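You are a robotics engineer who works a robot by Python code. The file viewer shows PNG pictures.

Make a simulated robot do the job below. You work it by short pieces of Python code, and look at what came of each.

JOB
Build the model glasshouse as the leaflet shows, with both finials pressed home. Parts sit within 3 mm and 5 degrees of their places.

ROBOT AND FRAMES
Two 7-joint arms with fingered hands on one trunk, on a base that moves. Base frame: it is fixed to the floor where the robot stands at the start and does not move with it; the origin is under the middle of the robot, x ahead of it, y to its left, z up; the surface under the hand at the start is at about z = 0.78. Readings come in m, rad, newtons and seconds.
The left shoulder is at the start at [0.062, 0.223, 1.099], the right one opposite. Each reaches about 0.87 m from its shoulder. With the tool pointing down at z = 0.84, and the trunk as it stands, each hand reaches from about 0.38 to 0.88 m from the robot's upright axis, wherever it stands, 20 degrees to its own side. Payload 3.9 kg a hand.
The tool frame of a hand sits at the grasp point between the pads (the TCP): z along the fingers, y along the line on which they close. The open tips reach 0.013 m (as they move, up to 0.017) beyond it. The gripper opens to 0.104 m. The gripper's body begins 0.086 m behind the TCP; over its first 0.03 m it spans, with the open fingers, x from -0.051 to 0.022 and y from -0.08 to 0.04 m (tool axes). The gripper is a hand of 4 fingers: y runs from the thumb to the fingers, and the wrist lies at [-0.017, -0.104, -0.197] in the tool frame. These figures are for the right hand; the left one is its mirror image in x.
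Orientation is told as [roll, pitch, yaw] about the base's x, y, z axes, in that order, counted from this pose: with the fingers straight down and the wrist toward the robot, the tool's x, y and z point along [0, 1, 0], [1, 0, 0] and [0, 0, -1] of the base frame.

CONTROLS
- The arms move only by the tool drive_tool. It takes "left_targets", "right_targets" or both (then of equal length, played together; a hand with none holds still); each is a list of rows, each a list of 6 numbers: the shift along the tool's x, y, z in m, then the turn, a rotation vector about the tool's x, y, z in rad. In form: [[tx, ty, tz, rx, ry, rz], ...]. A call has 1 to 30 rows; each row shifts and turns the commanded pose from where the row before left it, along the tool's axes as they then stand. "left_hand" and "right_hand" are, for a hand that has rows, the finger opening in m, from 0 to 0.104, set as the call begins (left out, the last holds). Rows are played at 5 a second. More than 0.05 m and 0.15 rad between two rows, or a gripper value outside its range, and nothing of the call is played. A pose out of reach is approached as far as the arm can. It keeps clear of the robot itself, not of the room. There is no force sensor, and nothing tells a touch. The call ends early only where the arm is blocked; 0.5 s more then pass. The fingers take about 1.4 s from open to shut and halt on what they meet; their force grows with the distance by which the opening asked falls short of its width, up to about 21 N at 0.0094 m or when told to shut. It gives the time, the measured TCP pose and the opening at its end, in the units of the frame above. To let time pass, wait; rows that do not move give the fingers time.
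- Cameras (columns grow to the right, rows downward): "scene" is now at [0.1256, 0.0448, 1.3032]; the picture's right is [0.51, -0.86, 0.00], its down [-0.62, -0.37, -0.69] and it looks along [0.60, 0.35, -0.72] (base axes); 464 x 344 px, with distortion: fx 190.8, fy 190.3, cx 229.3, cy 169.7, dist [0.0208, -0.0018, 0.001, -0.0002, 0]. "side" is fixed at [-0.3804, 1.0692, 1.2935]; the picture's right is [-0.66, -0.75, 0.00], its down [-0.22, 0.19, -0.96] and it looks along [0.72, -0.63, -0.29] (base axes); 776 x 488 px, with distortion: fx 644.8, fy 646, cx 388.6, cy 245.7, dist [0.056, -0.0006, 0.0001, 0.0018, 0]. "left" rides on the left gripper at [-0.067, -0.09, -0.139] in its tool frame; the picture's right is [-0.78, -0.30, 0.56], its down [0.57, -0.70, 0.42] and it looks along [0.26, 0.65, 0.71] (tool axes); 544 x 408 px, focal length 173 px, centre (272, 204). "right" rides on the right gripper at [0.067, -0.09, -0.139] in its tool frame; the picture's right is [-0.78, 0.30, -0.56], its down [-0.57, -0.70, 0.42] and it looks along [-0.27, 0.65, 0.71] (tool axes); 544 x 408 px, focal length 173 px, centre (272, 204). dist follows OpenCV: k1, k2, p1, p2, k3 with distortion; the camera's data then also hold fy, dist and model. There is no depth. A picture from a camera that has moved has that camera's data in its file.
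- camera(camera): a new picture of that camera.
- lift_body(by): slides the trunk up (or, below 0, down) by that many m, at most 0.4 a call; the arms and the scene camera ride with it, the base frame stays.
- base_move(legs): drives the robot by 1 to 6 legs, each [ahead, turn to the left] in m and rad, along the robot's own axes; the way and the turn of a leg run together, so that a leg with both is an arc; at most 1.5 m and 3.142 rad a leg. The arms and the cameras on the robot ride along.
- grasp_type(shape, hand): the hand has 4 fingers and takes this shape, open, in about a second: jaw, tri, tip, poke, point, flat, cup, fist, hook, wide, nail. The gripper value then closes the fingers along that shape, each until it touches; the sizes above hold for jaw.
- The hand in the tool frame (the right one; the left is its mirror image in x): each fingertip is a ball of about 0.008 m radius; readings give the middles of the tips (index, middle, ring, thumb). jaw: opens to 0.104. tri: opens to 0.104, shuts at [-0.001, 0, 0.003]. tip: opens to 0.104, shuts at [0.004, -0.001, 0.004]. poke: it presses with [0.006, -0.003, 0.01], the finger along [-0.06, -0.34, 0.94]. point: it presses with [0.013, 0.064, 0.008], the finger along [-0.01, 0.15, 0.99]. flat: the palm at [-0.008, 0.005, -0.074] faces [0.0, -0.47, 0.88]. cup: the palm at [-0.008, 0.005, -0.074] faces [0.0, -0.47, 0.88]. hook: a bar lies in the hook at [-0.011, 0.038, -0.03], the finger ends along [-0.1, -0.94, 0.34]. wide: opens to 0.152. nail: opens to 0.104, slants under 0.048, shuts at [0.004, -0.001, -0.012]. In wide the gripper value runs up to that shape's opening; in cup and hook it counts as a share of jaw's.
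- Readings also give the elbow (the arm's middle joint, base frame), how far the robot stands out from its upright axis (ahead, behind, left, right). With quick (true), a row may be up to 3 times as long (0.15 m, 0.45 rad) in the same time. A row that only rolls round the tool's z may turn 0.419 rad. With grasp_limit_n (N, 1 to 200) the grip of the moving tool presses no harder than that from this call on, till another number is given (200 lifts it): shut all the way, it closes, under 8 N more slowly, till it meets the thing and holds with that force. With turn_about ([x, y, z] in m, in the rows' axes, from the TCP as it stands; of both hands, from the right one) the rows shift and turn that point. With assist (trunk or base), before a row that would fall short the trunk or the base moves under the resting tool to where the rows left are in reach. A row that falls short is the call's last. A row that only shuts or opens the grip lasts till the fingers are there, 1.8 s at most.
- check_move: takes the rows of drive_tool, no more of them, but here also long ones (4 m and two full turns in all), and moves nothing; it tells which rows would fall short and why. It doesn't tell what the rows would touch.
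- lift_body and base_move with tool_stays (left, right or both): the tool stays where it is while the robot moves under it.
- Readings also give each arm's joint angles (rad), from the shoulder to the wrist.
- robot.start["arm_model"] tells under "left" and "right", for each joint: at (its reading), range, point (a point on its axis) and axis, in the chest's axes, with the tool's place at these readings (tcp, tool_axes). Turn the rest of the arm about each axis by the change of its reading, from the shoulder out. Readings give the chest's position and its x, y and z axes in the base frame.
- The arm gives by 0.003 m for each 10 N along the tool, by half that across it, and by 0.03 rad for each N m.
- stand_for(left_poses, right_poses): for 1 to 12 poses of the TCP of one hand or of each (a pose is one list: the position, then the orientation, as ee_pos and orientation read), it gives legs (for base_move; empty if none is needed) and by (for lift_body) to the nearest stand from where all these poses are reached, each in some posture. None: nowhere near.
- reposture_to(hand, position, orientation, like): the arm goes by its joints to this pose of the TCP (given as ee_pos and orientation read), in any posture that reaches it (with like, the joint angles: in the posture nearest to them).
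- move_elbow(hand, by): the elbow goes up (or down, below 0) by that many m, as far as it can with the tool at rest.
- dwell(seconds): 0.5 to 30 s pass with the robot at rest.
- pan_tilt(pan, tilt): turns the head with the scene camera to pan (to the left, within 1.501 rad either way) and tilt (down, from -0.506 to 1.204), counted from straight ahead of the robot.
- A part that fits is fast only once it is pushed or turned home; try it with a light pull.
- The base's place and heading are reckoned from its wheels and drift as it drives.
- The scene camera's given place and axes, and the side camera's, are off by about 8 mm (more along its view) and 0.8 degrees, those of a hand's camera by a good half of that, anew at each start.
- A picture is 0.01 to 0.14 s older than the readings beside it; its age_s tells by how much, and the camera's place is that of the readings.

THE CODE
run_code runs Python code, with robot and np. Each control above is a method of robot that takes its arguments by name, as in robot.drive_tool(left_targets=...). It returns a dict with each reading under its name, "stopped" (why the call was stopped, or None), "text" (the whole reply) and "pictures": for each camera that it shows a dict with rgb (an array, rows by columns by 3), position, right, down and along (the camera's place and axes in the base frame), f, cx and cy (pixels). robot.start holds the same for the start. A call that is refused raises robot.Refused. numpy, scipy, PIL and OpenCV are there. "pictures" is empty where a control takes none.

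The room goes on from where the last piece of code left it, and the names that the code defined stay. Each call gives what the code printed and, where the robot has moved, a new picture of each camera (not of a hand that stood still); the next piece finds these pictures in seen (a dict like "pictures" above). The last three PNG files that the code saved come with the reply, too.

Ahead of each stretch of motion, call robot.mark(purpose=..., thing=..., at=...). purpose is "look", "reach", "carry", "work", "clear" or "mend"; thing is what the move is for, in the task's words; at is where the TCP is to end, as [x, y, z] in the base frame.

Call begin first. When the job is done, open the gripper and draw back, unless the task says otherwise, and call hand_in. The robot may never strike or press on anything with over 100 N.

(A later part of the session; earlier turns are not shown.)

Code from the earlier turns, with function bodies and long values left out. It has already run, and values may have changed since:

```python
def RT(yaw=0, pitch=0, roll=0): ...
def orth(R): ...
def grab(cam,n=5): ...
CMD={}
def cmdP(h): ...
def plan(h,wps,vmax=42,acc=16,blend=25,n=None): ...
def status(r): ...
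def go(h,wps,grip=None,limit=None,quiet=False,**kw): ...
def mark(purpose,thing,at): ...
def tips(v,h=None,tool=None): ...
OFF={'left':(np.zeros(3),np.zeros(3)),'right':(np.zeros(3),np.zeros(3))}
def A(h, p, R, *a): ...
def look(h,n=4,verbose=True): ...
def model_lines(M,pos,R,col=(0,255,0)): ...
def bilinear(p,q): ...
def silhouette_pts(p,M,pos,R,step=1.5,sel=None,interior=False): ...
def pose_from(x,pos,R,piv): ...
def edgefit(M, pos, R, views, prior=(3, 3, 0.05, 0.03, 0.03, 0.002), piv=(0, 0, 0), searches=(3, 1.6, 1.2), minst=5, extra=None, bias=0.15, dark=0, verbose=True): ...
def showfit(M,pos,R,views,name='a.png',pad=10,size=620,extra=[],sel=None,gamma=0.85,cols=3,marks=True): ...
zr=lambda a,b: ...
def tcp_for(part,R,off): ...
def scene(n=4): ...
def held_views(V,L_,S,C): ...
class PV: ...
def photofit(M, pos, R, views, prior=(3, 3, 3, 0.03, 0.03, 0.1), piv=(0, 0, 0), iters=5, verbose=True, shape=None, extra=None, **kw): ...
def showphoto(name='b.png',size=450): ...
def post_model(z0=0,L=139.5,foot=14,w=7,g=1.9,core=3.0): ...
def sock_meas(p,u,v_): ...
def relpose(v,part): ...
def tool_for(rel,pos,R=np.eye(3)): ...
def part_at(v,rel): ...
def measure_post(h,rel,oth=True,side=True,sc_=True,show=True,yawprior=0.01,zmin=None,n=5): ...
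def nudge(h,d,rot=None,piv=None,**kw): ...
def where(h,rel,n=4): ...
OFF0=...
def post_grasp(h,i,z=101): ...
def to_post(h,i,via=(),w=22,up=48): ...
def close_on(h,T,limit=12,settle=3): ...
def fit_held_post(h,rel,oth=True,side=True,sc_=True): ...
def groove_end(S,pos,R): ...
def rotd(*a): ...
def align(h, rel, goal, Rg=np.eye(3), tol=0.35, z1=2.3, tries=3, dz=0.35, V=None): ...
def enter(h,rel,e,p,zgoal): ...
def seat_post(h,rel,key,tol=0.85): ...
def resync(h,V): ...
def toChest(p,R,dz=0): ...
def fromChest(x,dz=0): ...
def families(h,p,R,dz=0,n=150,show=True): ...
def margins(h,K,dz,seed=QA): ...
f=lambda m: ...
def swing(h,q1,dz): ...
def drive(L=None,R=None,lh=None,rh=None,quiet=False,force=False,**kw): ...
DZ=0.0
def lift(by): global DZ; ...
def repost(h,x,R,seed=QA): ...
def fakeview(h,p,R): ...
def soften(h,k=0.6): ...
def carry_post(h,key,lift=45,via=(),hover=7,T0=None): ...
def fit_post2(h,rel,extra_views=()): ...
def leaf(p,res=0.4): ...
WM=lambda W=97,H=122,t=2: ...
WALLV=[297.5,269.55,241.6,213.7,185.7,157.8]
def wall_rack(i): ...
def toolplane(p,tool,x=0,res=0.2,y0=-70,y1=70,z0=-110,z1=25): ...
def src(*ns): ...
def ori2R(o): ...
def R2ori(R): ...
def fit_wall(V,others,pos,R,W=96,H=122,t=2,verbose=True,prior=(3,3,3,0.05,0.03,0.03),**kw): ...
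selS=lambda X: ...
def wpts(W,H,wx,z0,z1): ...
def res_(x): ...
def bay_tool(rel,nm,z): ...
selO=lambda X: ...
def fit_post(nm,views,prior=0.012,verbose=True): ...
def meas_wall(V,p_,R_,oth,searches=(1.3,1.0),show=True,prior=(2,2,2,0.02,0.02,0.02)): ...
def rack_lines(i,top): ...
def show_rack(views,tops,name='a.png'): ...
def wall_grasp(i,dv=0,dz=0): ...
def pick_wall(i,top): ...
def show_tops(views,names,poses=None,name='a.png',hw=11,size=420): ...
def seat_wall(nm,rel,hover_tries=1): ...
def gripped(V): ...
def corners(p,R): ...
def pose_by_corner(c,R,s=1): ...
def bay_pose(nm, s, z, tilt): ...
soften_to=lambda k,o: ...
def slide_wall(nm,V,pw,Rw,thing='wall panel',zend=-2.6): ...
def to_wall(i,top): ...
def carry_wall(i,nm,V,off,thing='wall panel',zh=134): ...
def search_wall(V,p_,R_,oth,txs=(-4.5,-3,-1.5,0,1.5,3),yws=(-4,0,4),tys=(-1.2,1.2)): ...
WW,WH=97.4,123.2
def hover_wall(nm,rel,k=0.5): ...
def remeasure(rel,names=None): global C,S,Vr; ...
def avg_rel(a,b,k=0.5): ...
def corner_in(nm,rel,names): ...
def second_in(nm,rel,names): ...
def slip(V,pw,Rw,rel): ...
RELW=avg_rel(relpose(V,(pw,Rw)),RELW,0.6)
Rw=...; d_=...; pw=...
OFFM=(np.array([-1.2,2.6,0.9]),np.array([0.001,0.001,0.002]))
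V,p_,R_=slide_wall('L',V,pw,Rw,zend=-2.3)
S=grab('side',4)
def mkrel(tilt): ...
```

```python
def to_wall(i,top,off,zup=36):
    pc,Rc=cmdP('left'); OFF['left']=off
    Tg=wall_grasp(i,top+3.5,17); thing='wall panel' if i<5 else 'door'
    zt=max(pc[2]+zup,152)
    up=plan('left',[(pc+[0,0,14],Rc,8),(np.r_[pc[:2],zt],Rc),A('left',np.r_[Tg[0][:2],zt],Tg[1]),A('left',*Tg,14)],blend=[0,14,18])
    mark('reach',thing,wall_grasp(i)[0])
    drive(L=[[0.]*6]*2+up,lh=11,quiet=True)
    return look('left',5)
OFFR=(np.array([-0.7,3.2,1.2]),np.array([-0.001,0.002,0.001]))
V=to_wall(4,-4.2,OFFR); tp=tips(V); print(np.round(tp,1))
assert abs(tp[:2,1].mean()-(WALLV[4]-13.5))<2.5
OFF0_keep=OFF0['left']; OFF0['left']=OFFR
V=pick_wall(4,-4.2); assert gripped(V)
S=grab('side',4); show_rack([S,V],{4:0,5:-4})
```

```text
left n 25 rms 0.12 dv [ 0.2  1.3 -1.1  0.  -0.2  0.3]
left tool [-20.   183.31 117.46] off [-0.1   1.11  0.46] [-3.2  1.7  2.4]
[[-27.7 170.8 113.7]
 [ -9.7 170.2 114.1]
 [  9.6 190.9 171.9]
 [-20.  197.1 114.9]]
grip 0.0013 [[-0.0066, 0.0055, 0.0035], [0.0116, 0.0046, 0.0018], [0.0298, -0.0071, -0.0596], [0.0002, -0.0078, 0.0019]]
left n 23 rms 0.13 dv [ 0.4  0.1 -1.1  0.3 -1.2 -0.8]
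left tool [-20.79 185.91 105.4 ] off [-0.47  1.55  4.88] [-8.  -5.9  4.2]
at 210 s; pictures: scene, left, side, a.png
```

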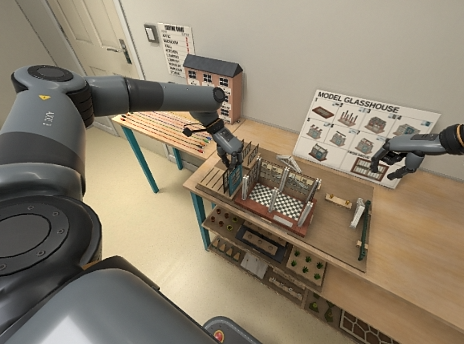

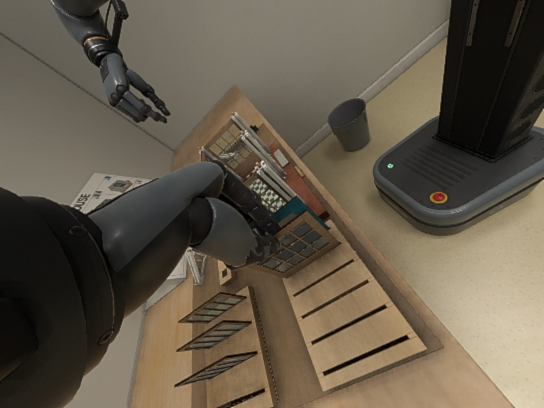

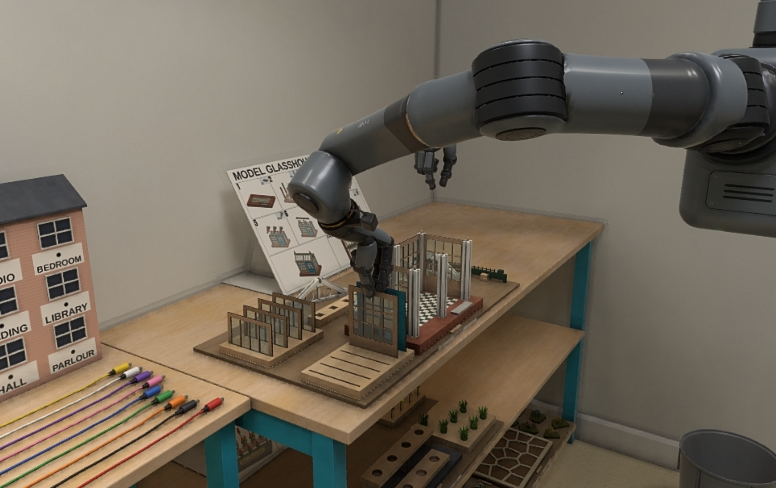

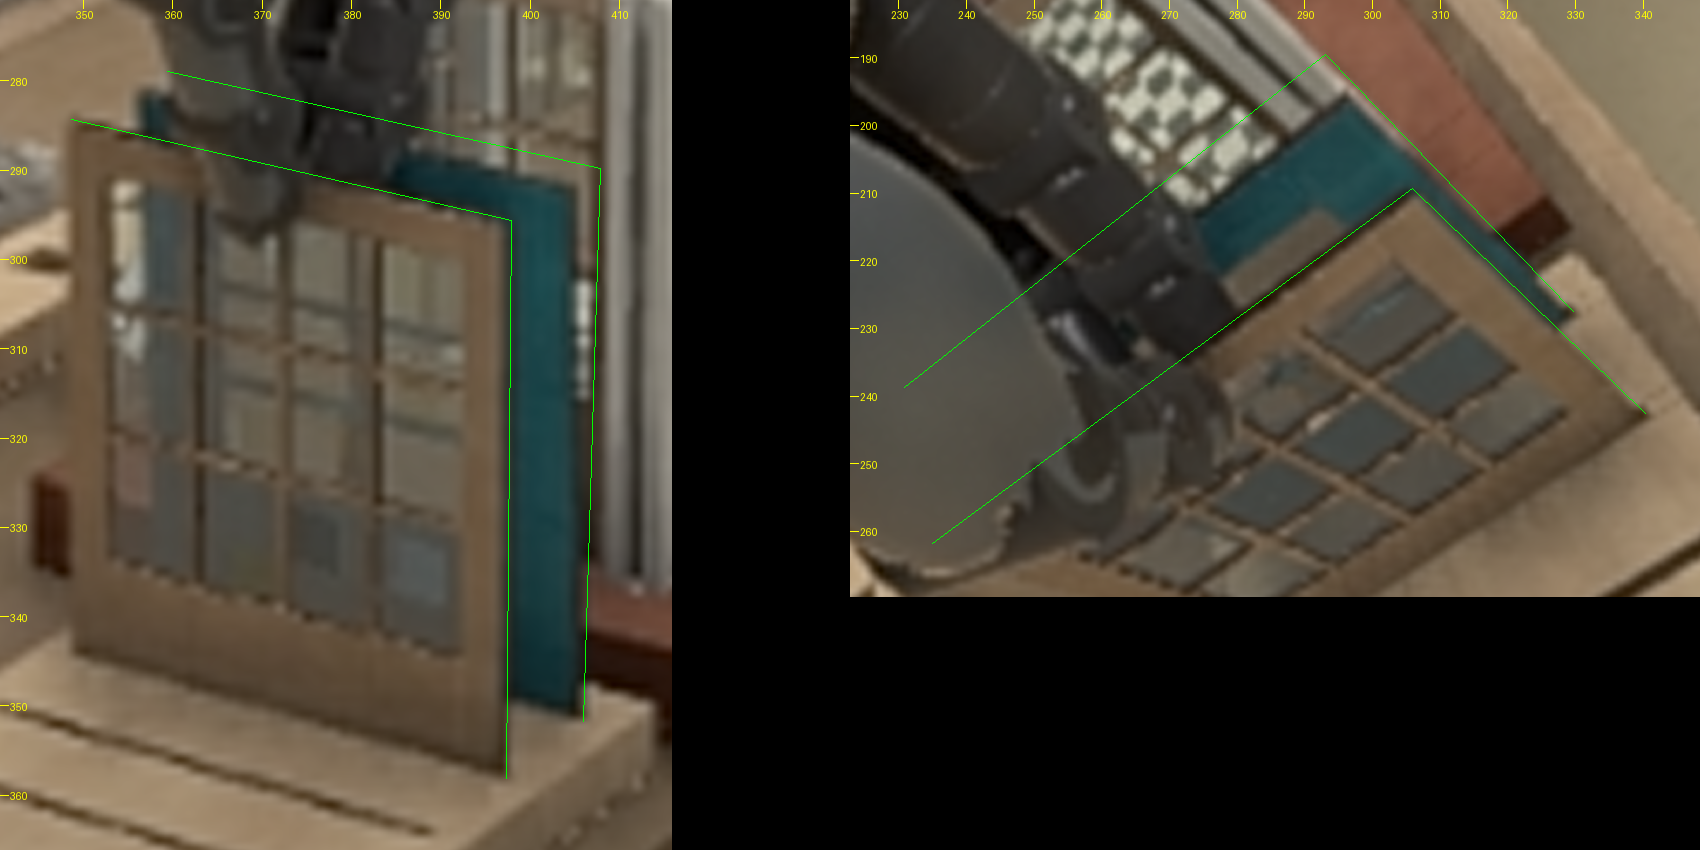

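```python
OFF['left']=(np.array([-0.5,1.8,0.8]),np.array([-0.002,0.001,0.002]))
mark('mend','wall panel',wall_grasp(4)[0])
rows=plan('left',[A('left',*wall_grasp(4,-0.2,4.6))],n=1); drive(L=rows,quiet=True)
rows=[[0.]*6]*2+plan('left',[A('left',*wall_grasp(4,-2.5,4.2))],vmax=2,acc=3); drive(L=rows,lh=11,quiet=True)
V=look('left',5); S=grab('side',4); show_rack([S,V],{4:0,5:-4})
```

```text
left n 15 rms 0.15 dv [ 0.3  0.5 -0.7 -0.6 -0.  -0.3]
left tool [-20.88 183.79 105.53] off [-0.78  1.99  0.93] [-2.3 -1.6  4.6]
at 212 s; pictures: scene, left, side, a.png
```

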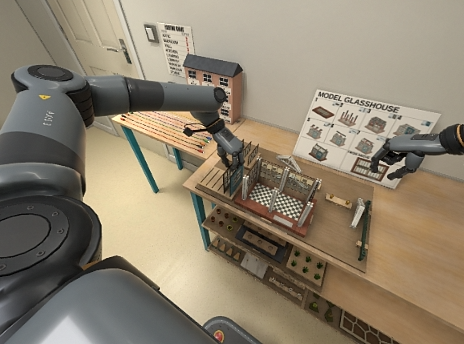

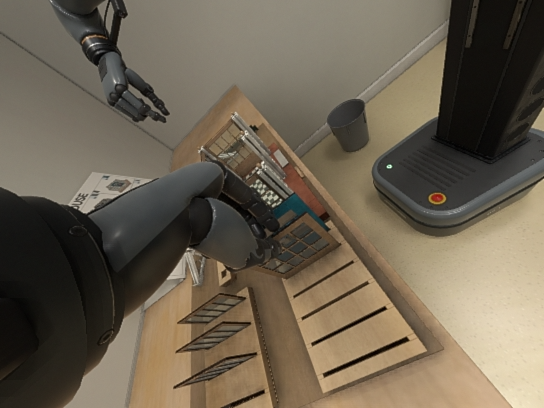

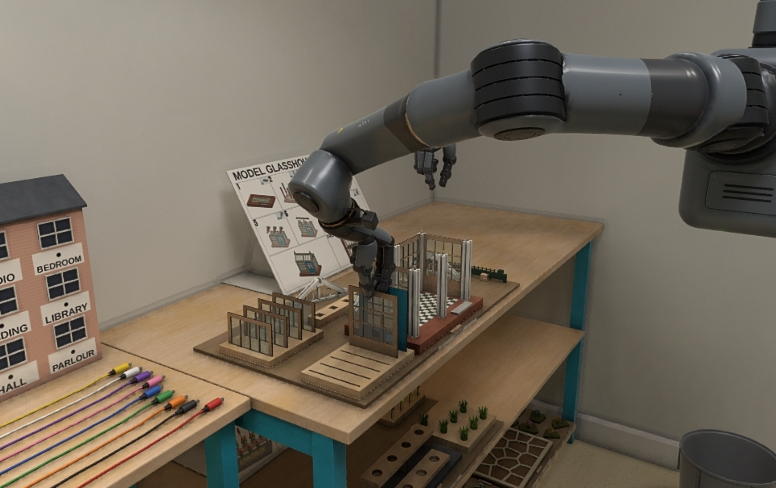

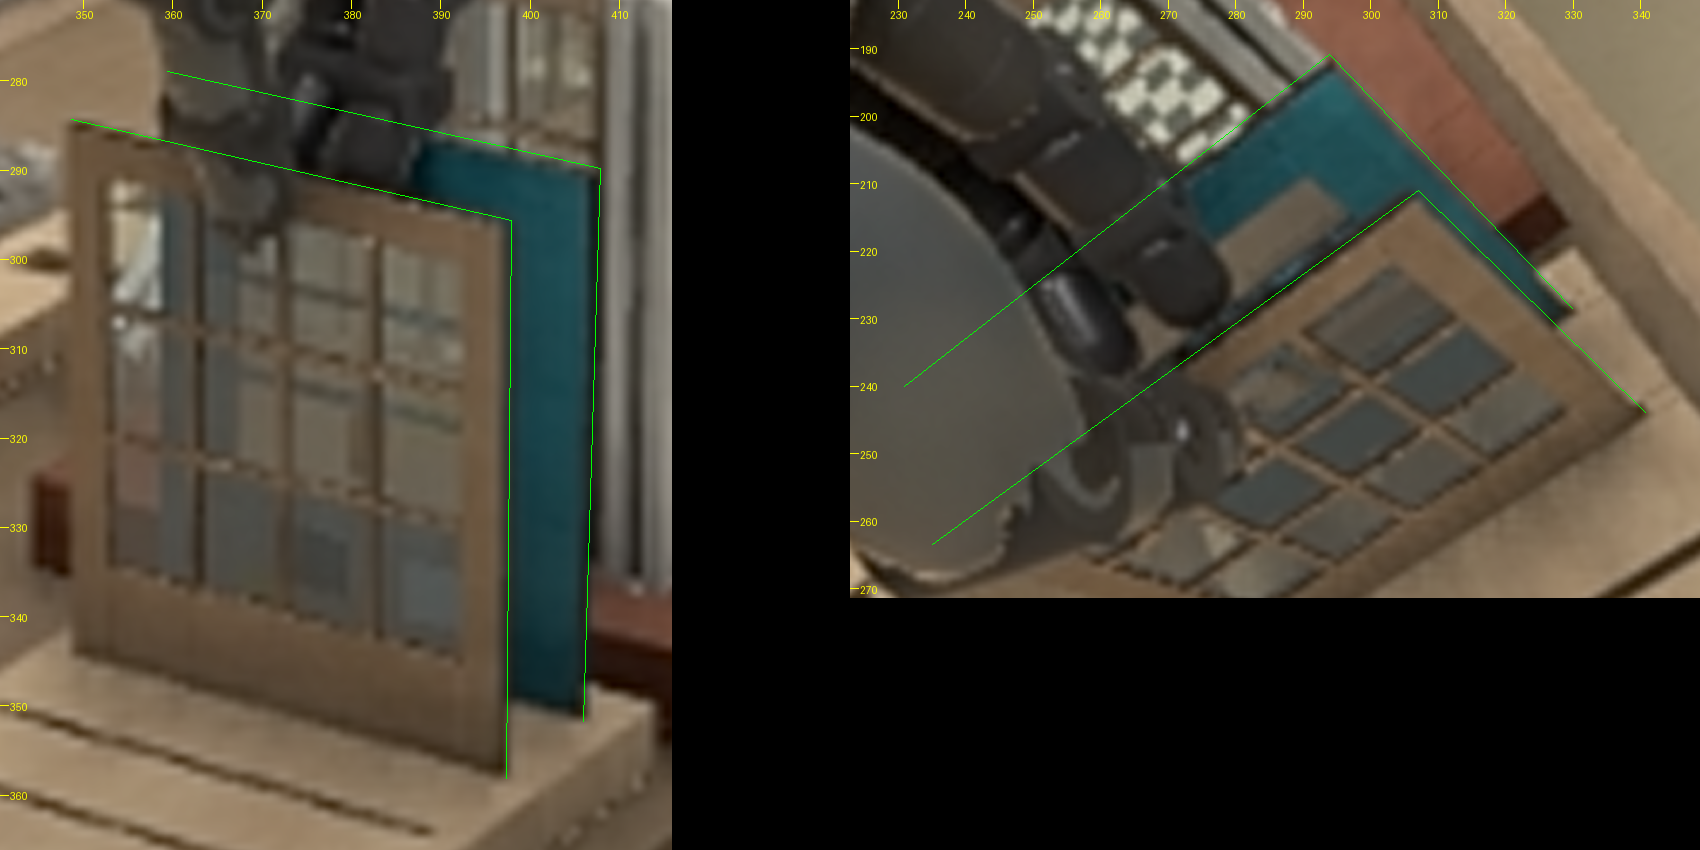

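```python
go('left',[A('left',*wall_grasp(4,3.0,3.5)),A('left',*wall_grasp(4,3.8,-0.3))],vmax=3,blend=1.5,quiet=True)
rows=plan('left',[A('left',*wall_grasp(4,0,-0.3))],n=2)+[[0.]*6]*3
r=drive(L=rows,lh=0,grasp_limit_n=12,quiet=True); print('grip',r['left_grip_width'],r['left_fingertips'])
V=look('left',5); S=grab('side',4); show_rack([S,V],{4:0,5:-2.5})
```

```text
grip 0.0 [[-0.007, 0.0057, 0.0043], [0.0113, 0.0063, 0.0027], [0.0307, -0.007, -0.0603], [-0.0003, -0.0089, 0.0035]]
left n 20 rms 0.12 dv [ 0.3  0.8 -0.6 -0.4 -0.   0.3]
left tool [-20.76 185.66 105.55] off [-0.94  1.54  5.58] [-6.5 -7.1  6.5]
at 215 s; pictures: scene, left, side, a.png
```

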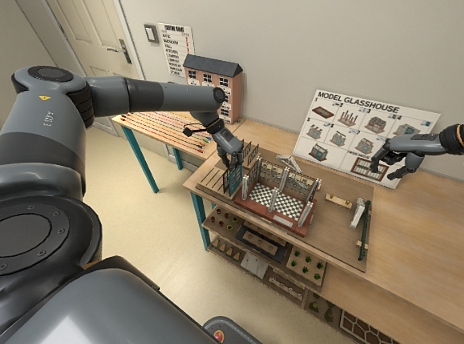

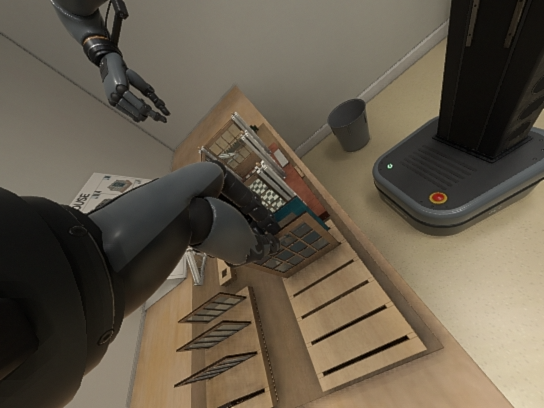

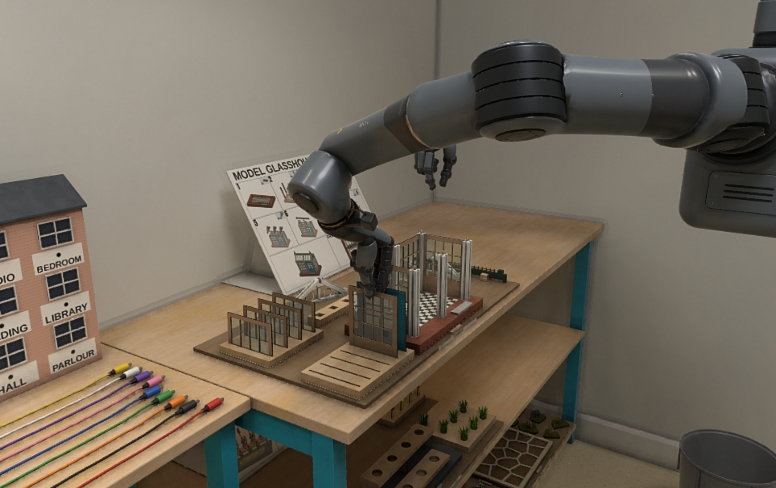

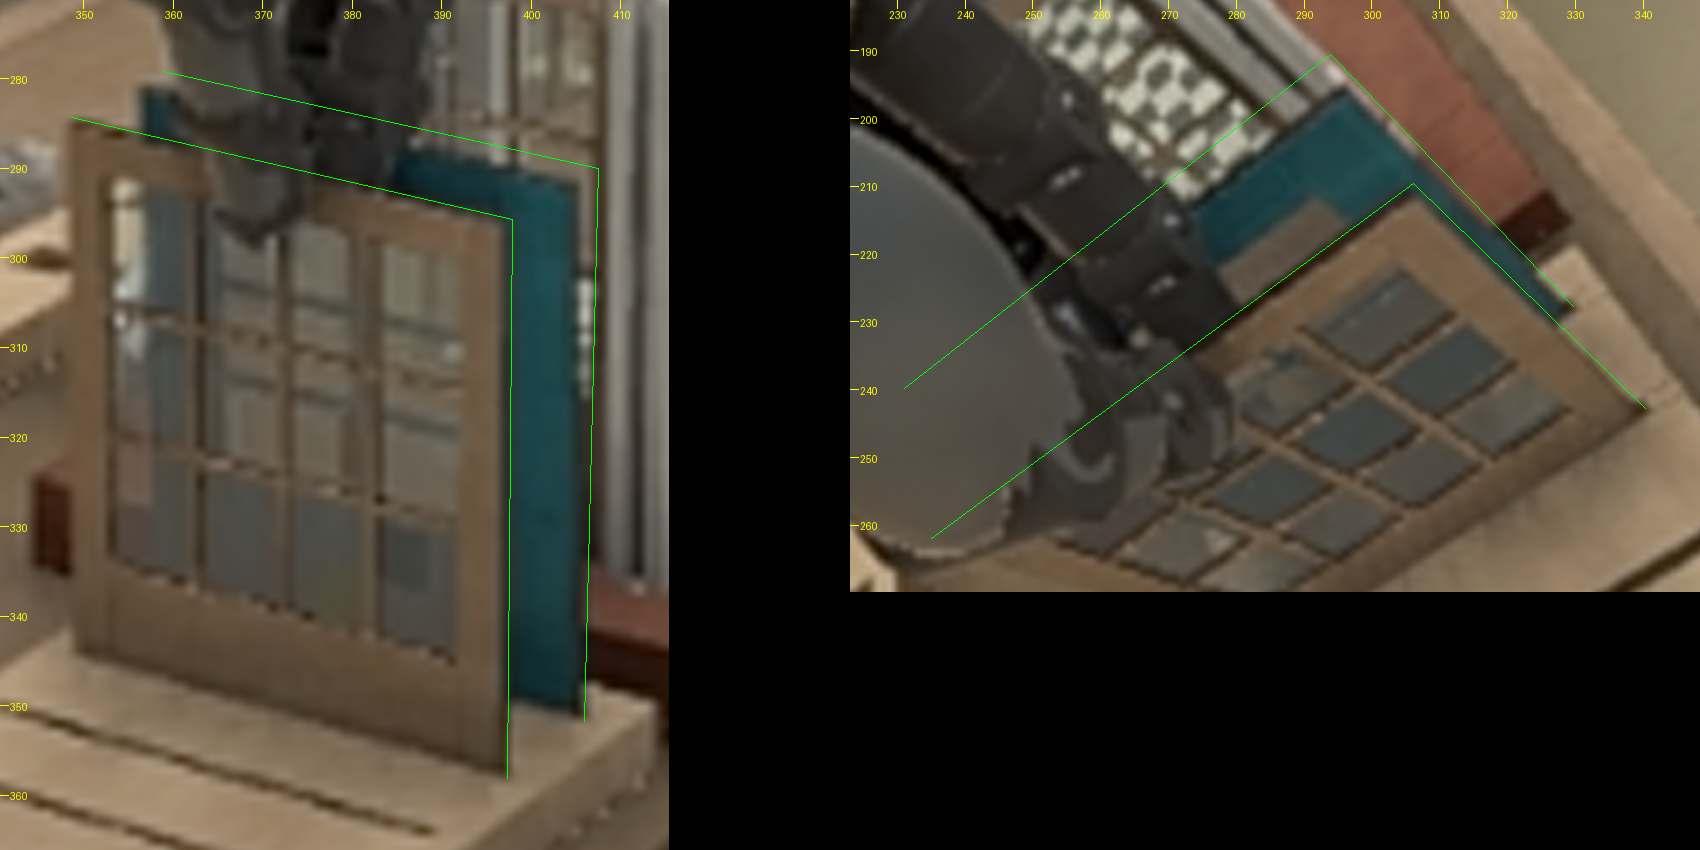

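```python
rows=plan('left',[A('left',*wall_grasp(4,0.5,4.8))],n=1); drive(L=rows,quiet=True)
rows=plan('left',[A('left',*wall_grasp(4,6.6,4.8)),A('left',*wall_grasp(4,6.6,-0.3))],vmax=3,acc=3,blend=1); drive(L=rows,lh=8,quiet=True)
V=look('left',5); print(np.round(tips(V),1)); S=grab('side',4); show_rack([S,V],{4:4.3,5:4.3})
```

```text
left n 21 rms 0.15 dv [-0.3  1.2 -1.7  0.1 -1.   0.8]
left tool [-20.03 192.   104.29] off [-0.38  0.84  8.96] [-14.4  -9.7  -1.2]
[[-28.9 182.1 100.8]
 [ -9.6 182.3 104.2]
 [  9.9 198.9 167.5]
 [-19.3 203.6 101.1]]
at 217 s; pictures: scene, left, side, a.png
```

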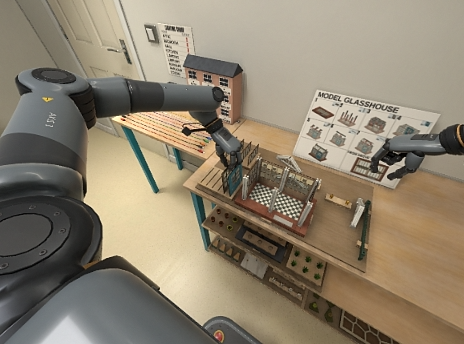

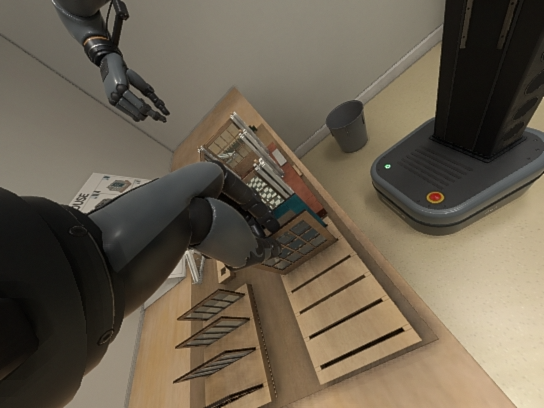

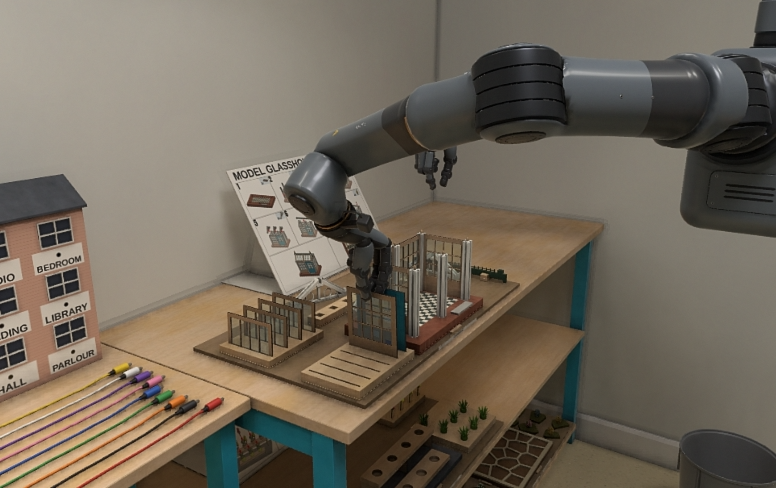

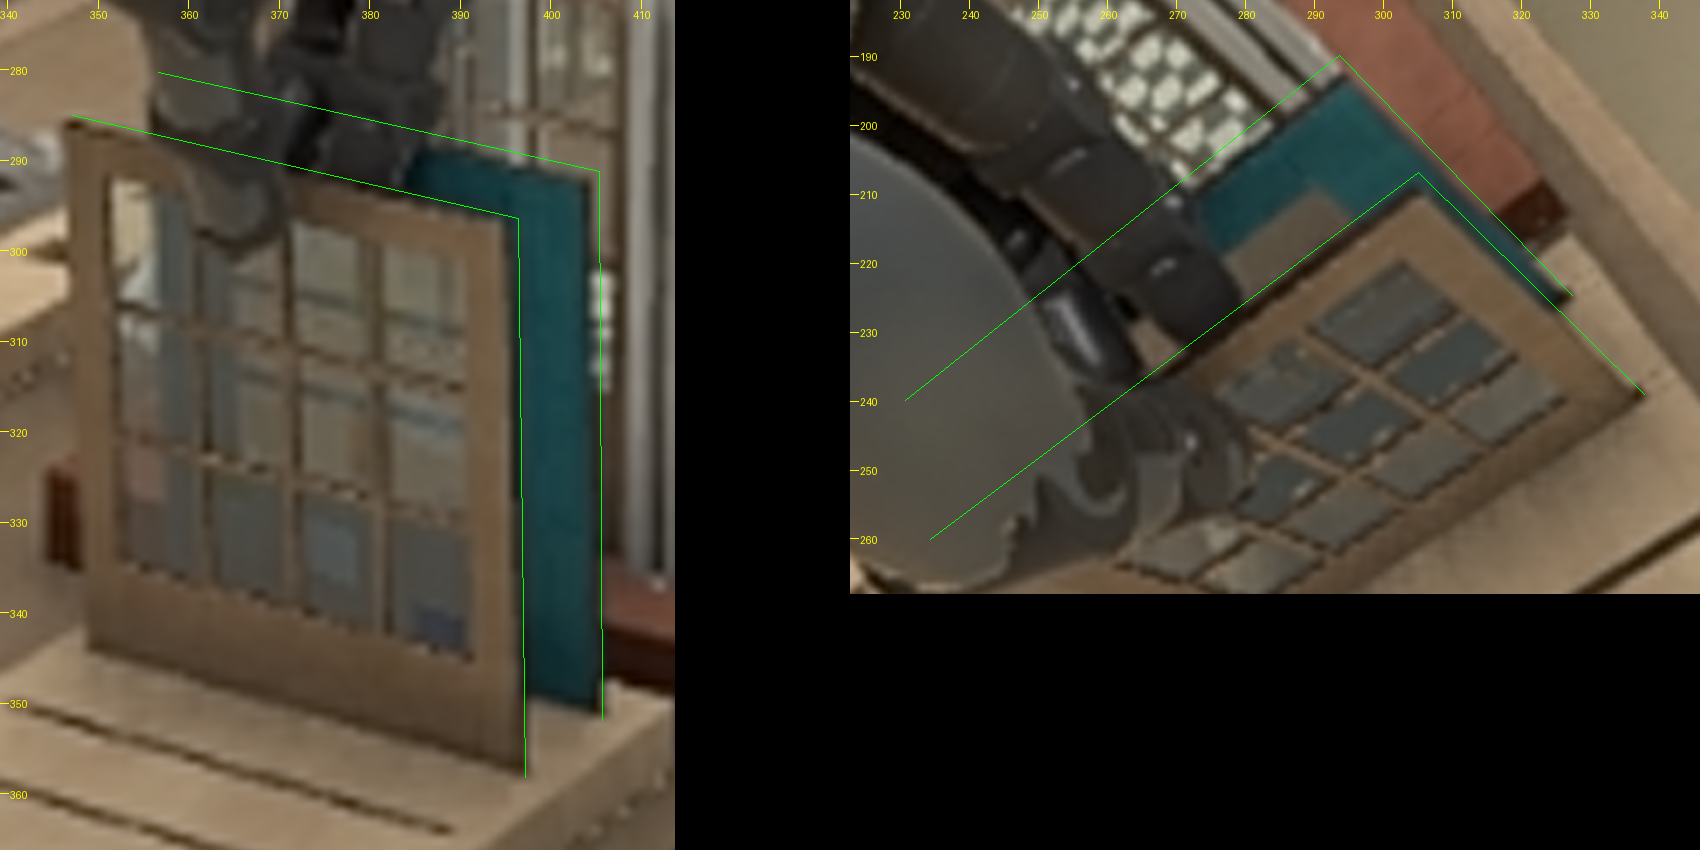

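```python
OFFN=(np.array([-0.5,1.6,0.8]),np.array([-0.002,0.001,0.002])); OFF['left']=OFFN
go('left',[A('left',*wall_grasp(4,6.0,7.5))],vmax=5,acc=5,quiet=True)
rows=plan('left',[A('left',*wall_grasp(4,-6.6,6.5))],vmax=4,acc=4); drive(L=rows,lh=14,quiet=True)
go('left',[A('left',*wall_grasp(4,5.4,7.0))],vmax=4,acc=4,quiet=True)
V=look('left',5); OFF['left']=OFFN; print(np.round(tips(V),1)); S=grab('side',4); show_rack([S,V],{4:0,5:-5})
```

```text
left n 13 rms 0.13 dv [ 0.3  0.1 -0.5  0.5  0.1  0.2]
left tool [-20.19 191.34 107.46] off [-0.09  1.44  0.06] [0.4 4.5 4. ]
[[-29.1 176.8 103.9]
 [-10.4 175.6 103.8]
 [ 10.4 199.7 161.7]
 [-19.9 206.2 103.6]]
at 221 s; pictures: scene, left, side, a.png
```

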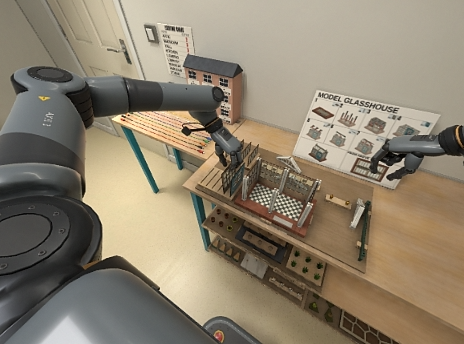

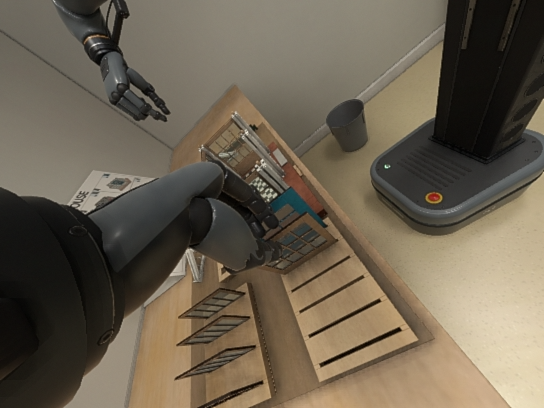

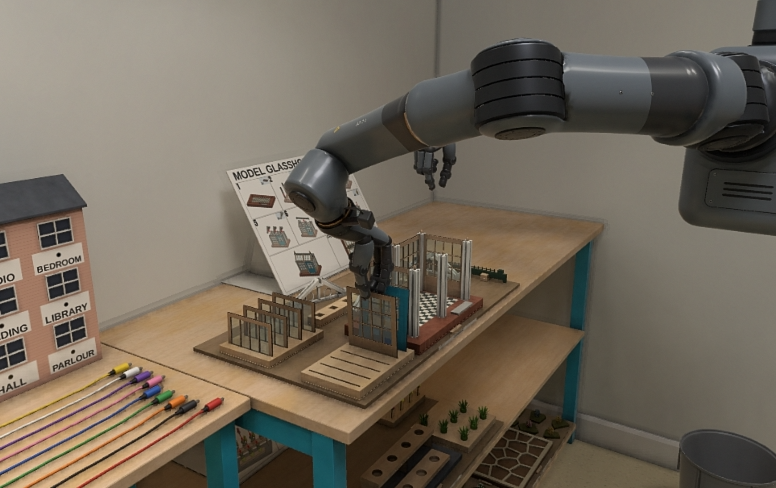

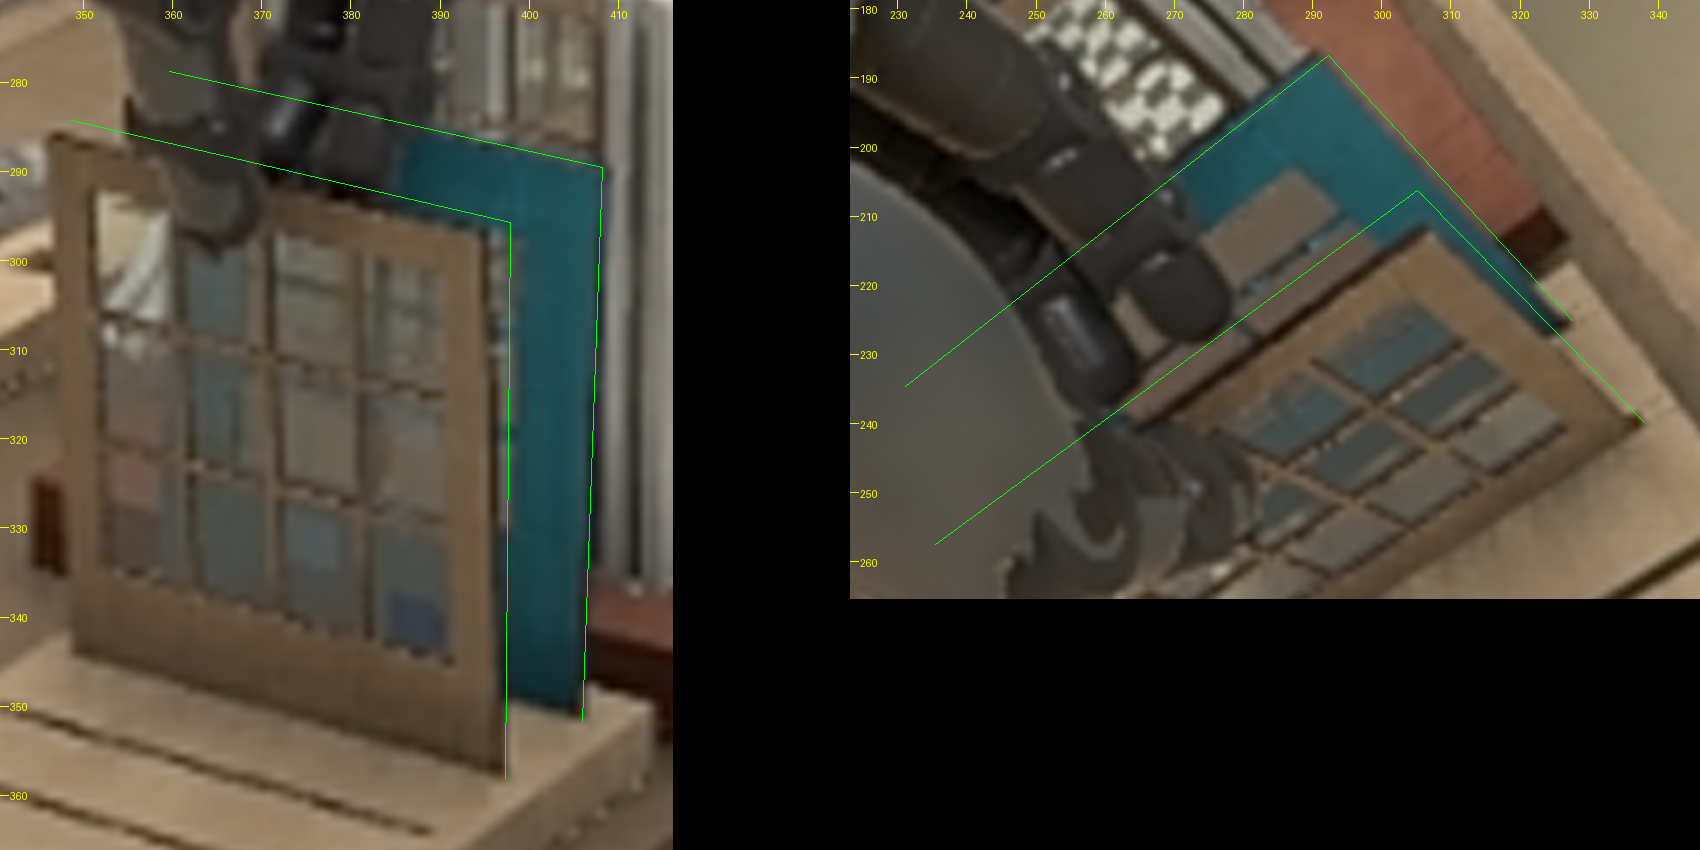

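```python
OFF['left']=(np.array([-0.3,1.5,0.5]),np.array([-0.001,0.002,0.003]))
go('left',[A('left',*wall_grasp(4,5.4,-0.2))],vmax=4,quiet=True)
rows=plan('left',[A('left',*wall_grasp(4,0,-0.2))],n=2)+[[0.]*6]*3
r=drive(L=rows,lh=0,grasp_limit_n=12,quiet=True); print('grip',r['left_grip_width'],r['left_fingertips'])
V=look('left',5); S=grab('side',4); show_rack([S,V],{4:0,5:-7})
```

```text
grip 0.0 [[-0.0077, 0.0075, 0.0043], [0.0111, 0.0075, 0.0032], [0.0296, -0.0062, -0.0593], [0.0003, -0.0069, 0.0027]]
left n 19 rms 0.12 dv [-0.2  0.1 -1.   0.9 -1.4  0. ]
left tool [-20.88 187.2  101.14] off [-0.58  2.6   0.64] [0.3 5.8 5.7]
at 224 s; pictures: scene, left, side, a.png
```

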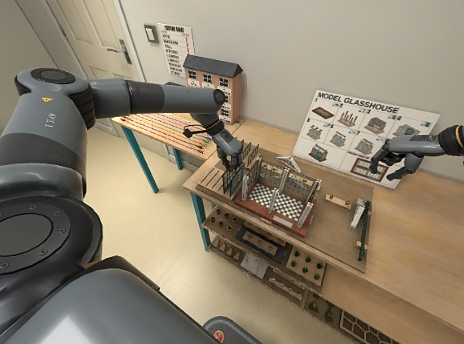

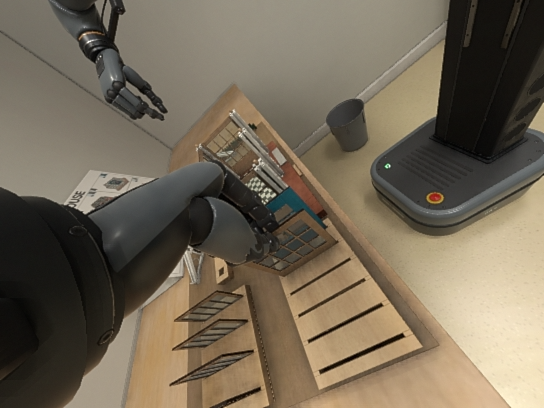

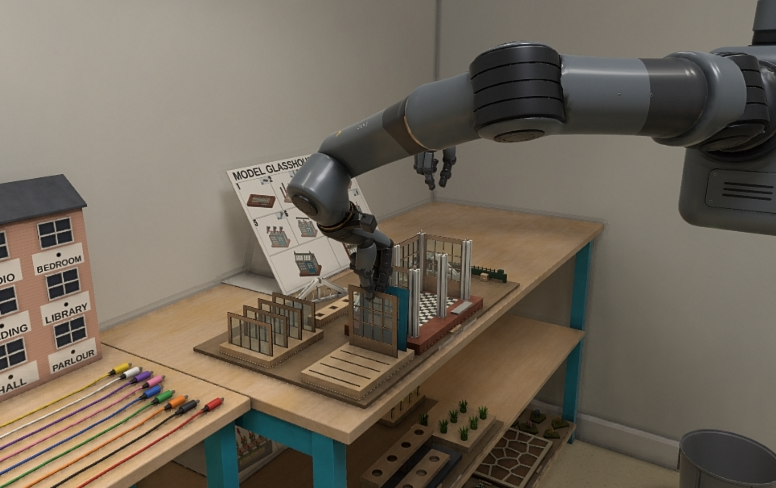

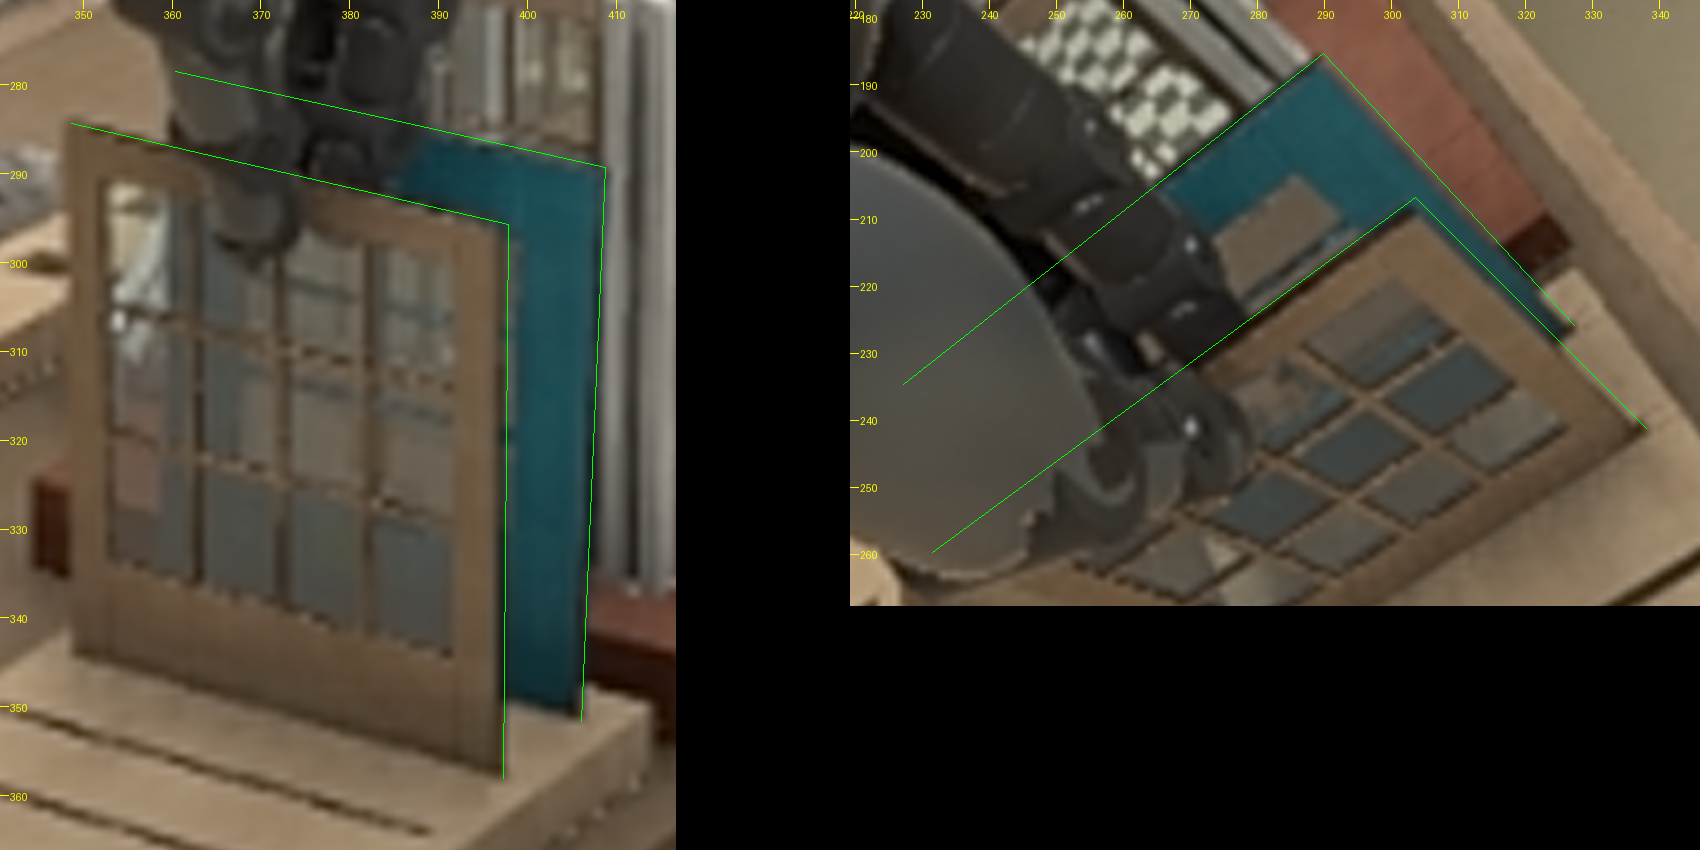

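```python
OFF0['left']=OFF0_keep
print(margins('right',{'a':cmdP('right')},0.27))
def lift(by,stay=None):
    global DZ
    r=robot.lift_body(by=by,**({'tool_stays':stay} if stay else {})); DZ+=by
    for h in CMD:
        if stay not in(h,'both'): CMD[h]=(CMD[h][0]+[0,0,1000*by],CMD[h][1])
    status(r); return r
rel=relpose(V,(np.array([-20,WALLV[4],-19.5]),np.eye(3)))
piv=rel[0]+rel[1]@[0,0,WH-8]; Rn=rel[1]@rotd(1.0,0,0); rel=(piv-Rn@[0,0,WH-8],Rn)
mark('carry','wall panel',bay_tool(rel,'NL',0)[0])
pc,Rc=cmdP('left'); go('left',[(pc+[0,0,17],Rc,6)],quiet=True)
r=lift(0.15,'right'); print(r['text'][:300])
```

```text
(array([1.1088]), array([[ 1.0246,  0.8102, -1.0911,  1.2814,  1.725 , -0.8983, -0.7292]]))
t 227.8 stopped None chest z 1.3663
  left cmd [-20.3 184.6 267.5] read-cmd [-1.5  0.8 -0.9] mrad [2. 7. 5.] grip 0.0 q [ 1.29  1.37 -1.5   1.54  2.44 -1.1  -1.48]
  right cmd [  95. -245.  200.] read-cmd [-0.  -1.1  0.5] mrad [-2. -0.  4.] grip 0.0219 q [ 1.02  0.8  -1.08  1.28  1.72 -0.91 -0.73]
clock: 227.8
left_ee_pos: [0.3918, 0.4274, 1.0785]
left_orientation: [-0.003, -0.038, -1.326]
left_grip_width: 0.0
left_shape: tri
left_fingertips: [[-0.0077, 0.0075, 0.0043], [0.0112, 0.0067, 0.0048], [0.0306, -0.0038, -0.0643], [0.0007, -0.0076, 0.0034]]
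left_joint angles: [1.29, 1.367, -1.499, 1.
at 228 s; pictures: scene, left, side
```

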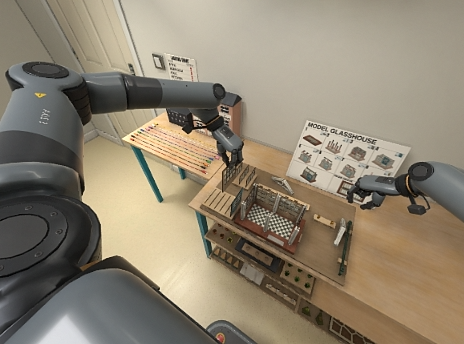

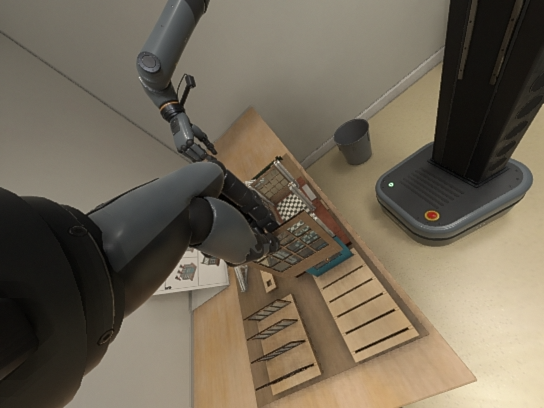

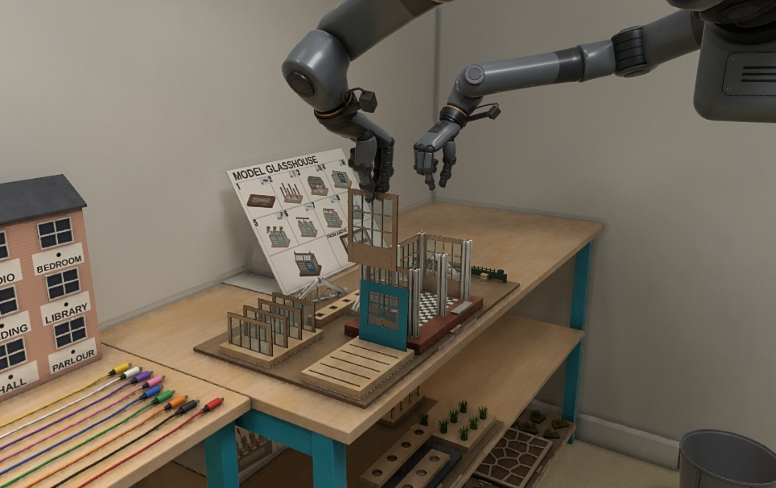

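```python
V,p_,R_=where('left',rel,6); Vr=look('right',5,False); S=grab('side',4); C=scene(4)
pw,Rw=search_wall(V,p_,R_,[Vr,S,C],txs=(-3,-1.5,0,1.5,3),yws=(-3,3)); RELW=relpose(V,(pw,Rw)); print(RELW[0])
show_tops([V,Vr,S,C],['NM','NL'],name='b.png')
```

```text
left tool [-21.13 186.95 267.61] off [-0.83  2.35  0.11] [0.6 6.1 5.2]
  part [-20.28 187.49 146.99] [ 1.02  0.02 -0.03]
right tool [  95.69 -244.06  199.53] off [ 0.69  0.94 -0.47] [-0.2 -0.5  2.1]
scores [(228, [-20.1, 189.6, 147.0]), (228, [-20.0, 189.6, 147.0]), (227, [-20.1, 189.6, 147.0]), (151, [-19.7, 188.1, 146.5]), (145, [-19.4, 186.7, 146.4]), (143, [-21.1, 188.8, 147.3])]
fit [-20.05 189.63 147.04] rot deg [ 1.9   0.48 -2.64] sd [0.08 0.09 0.09] [0.07 0.06 0.1 ] [('left', 114, 0.16, 0.04), ('right', 92, 0.18, 0.03), ('side', 141, 0.1, 0.0), ('scene', 40, 0.2, 0.08)]
[  1.2343  -7.4891 120.3726]
at 228 s; pictures: a.png, b.png
```

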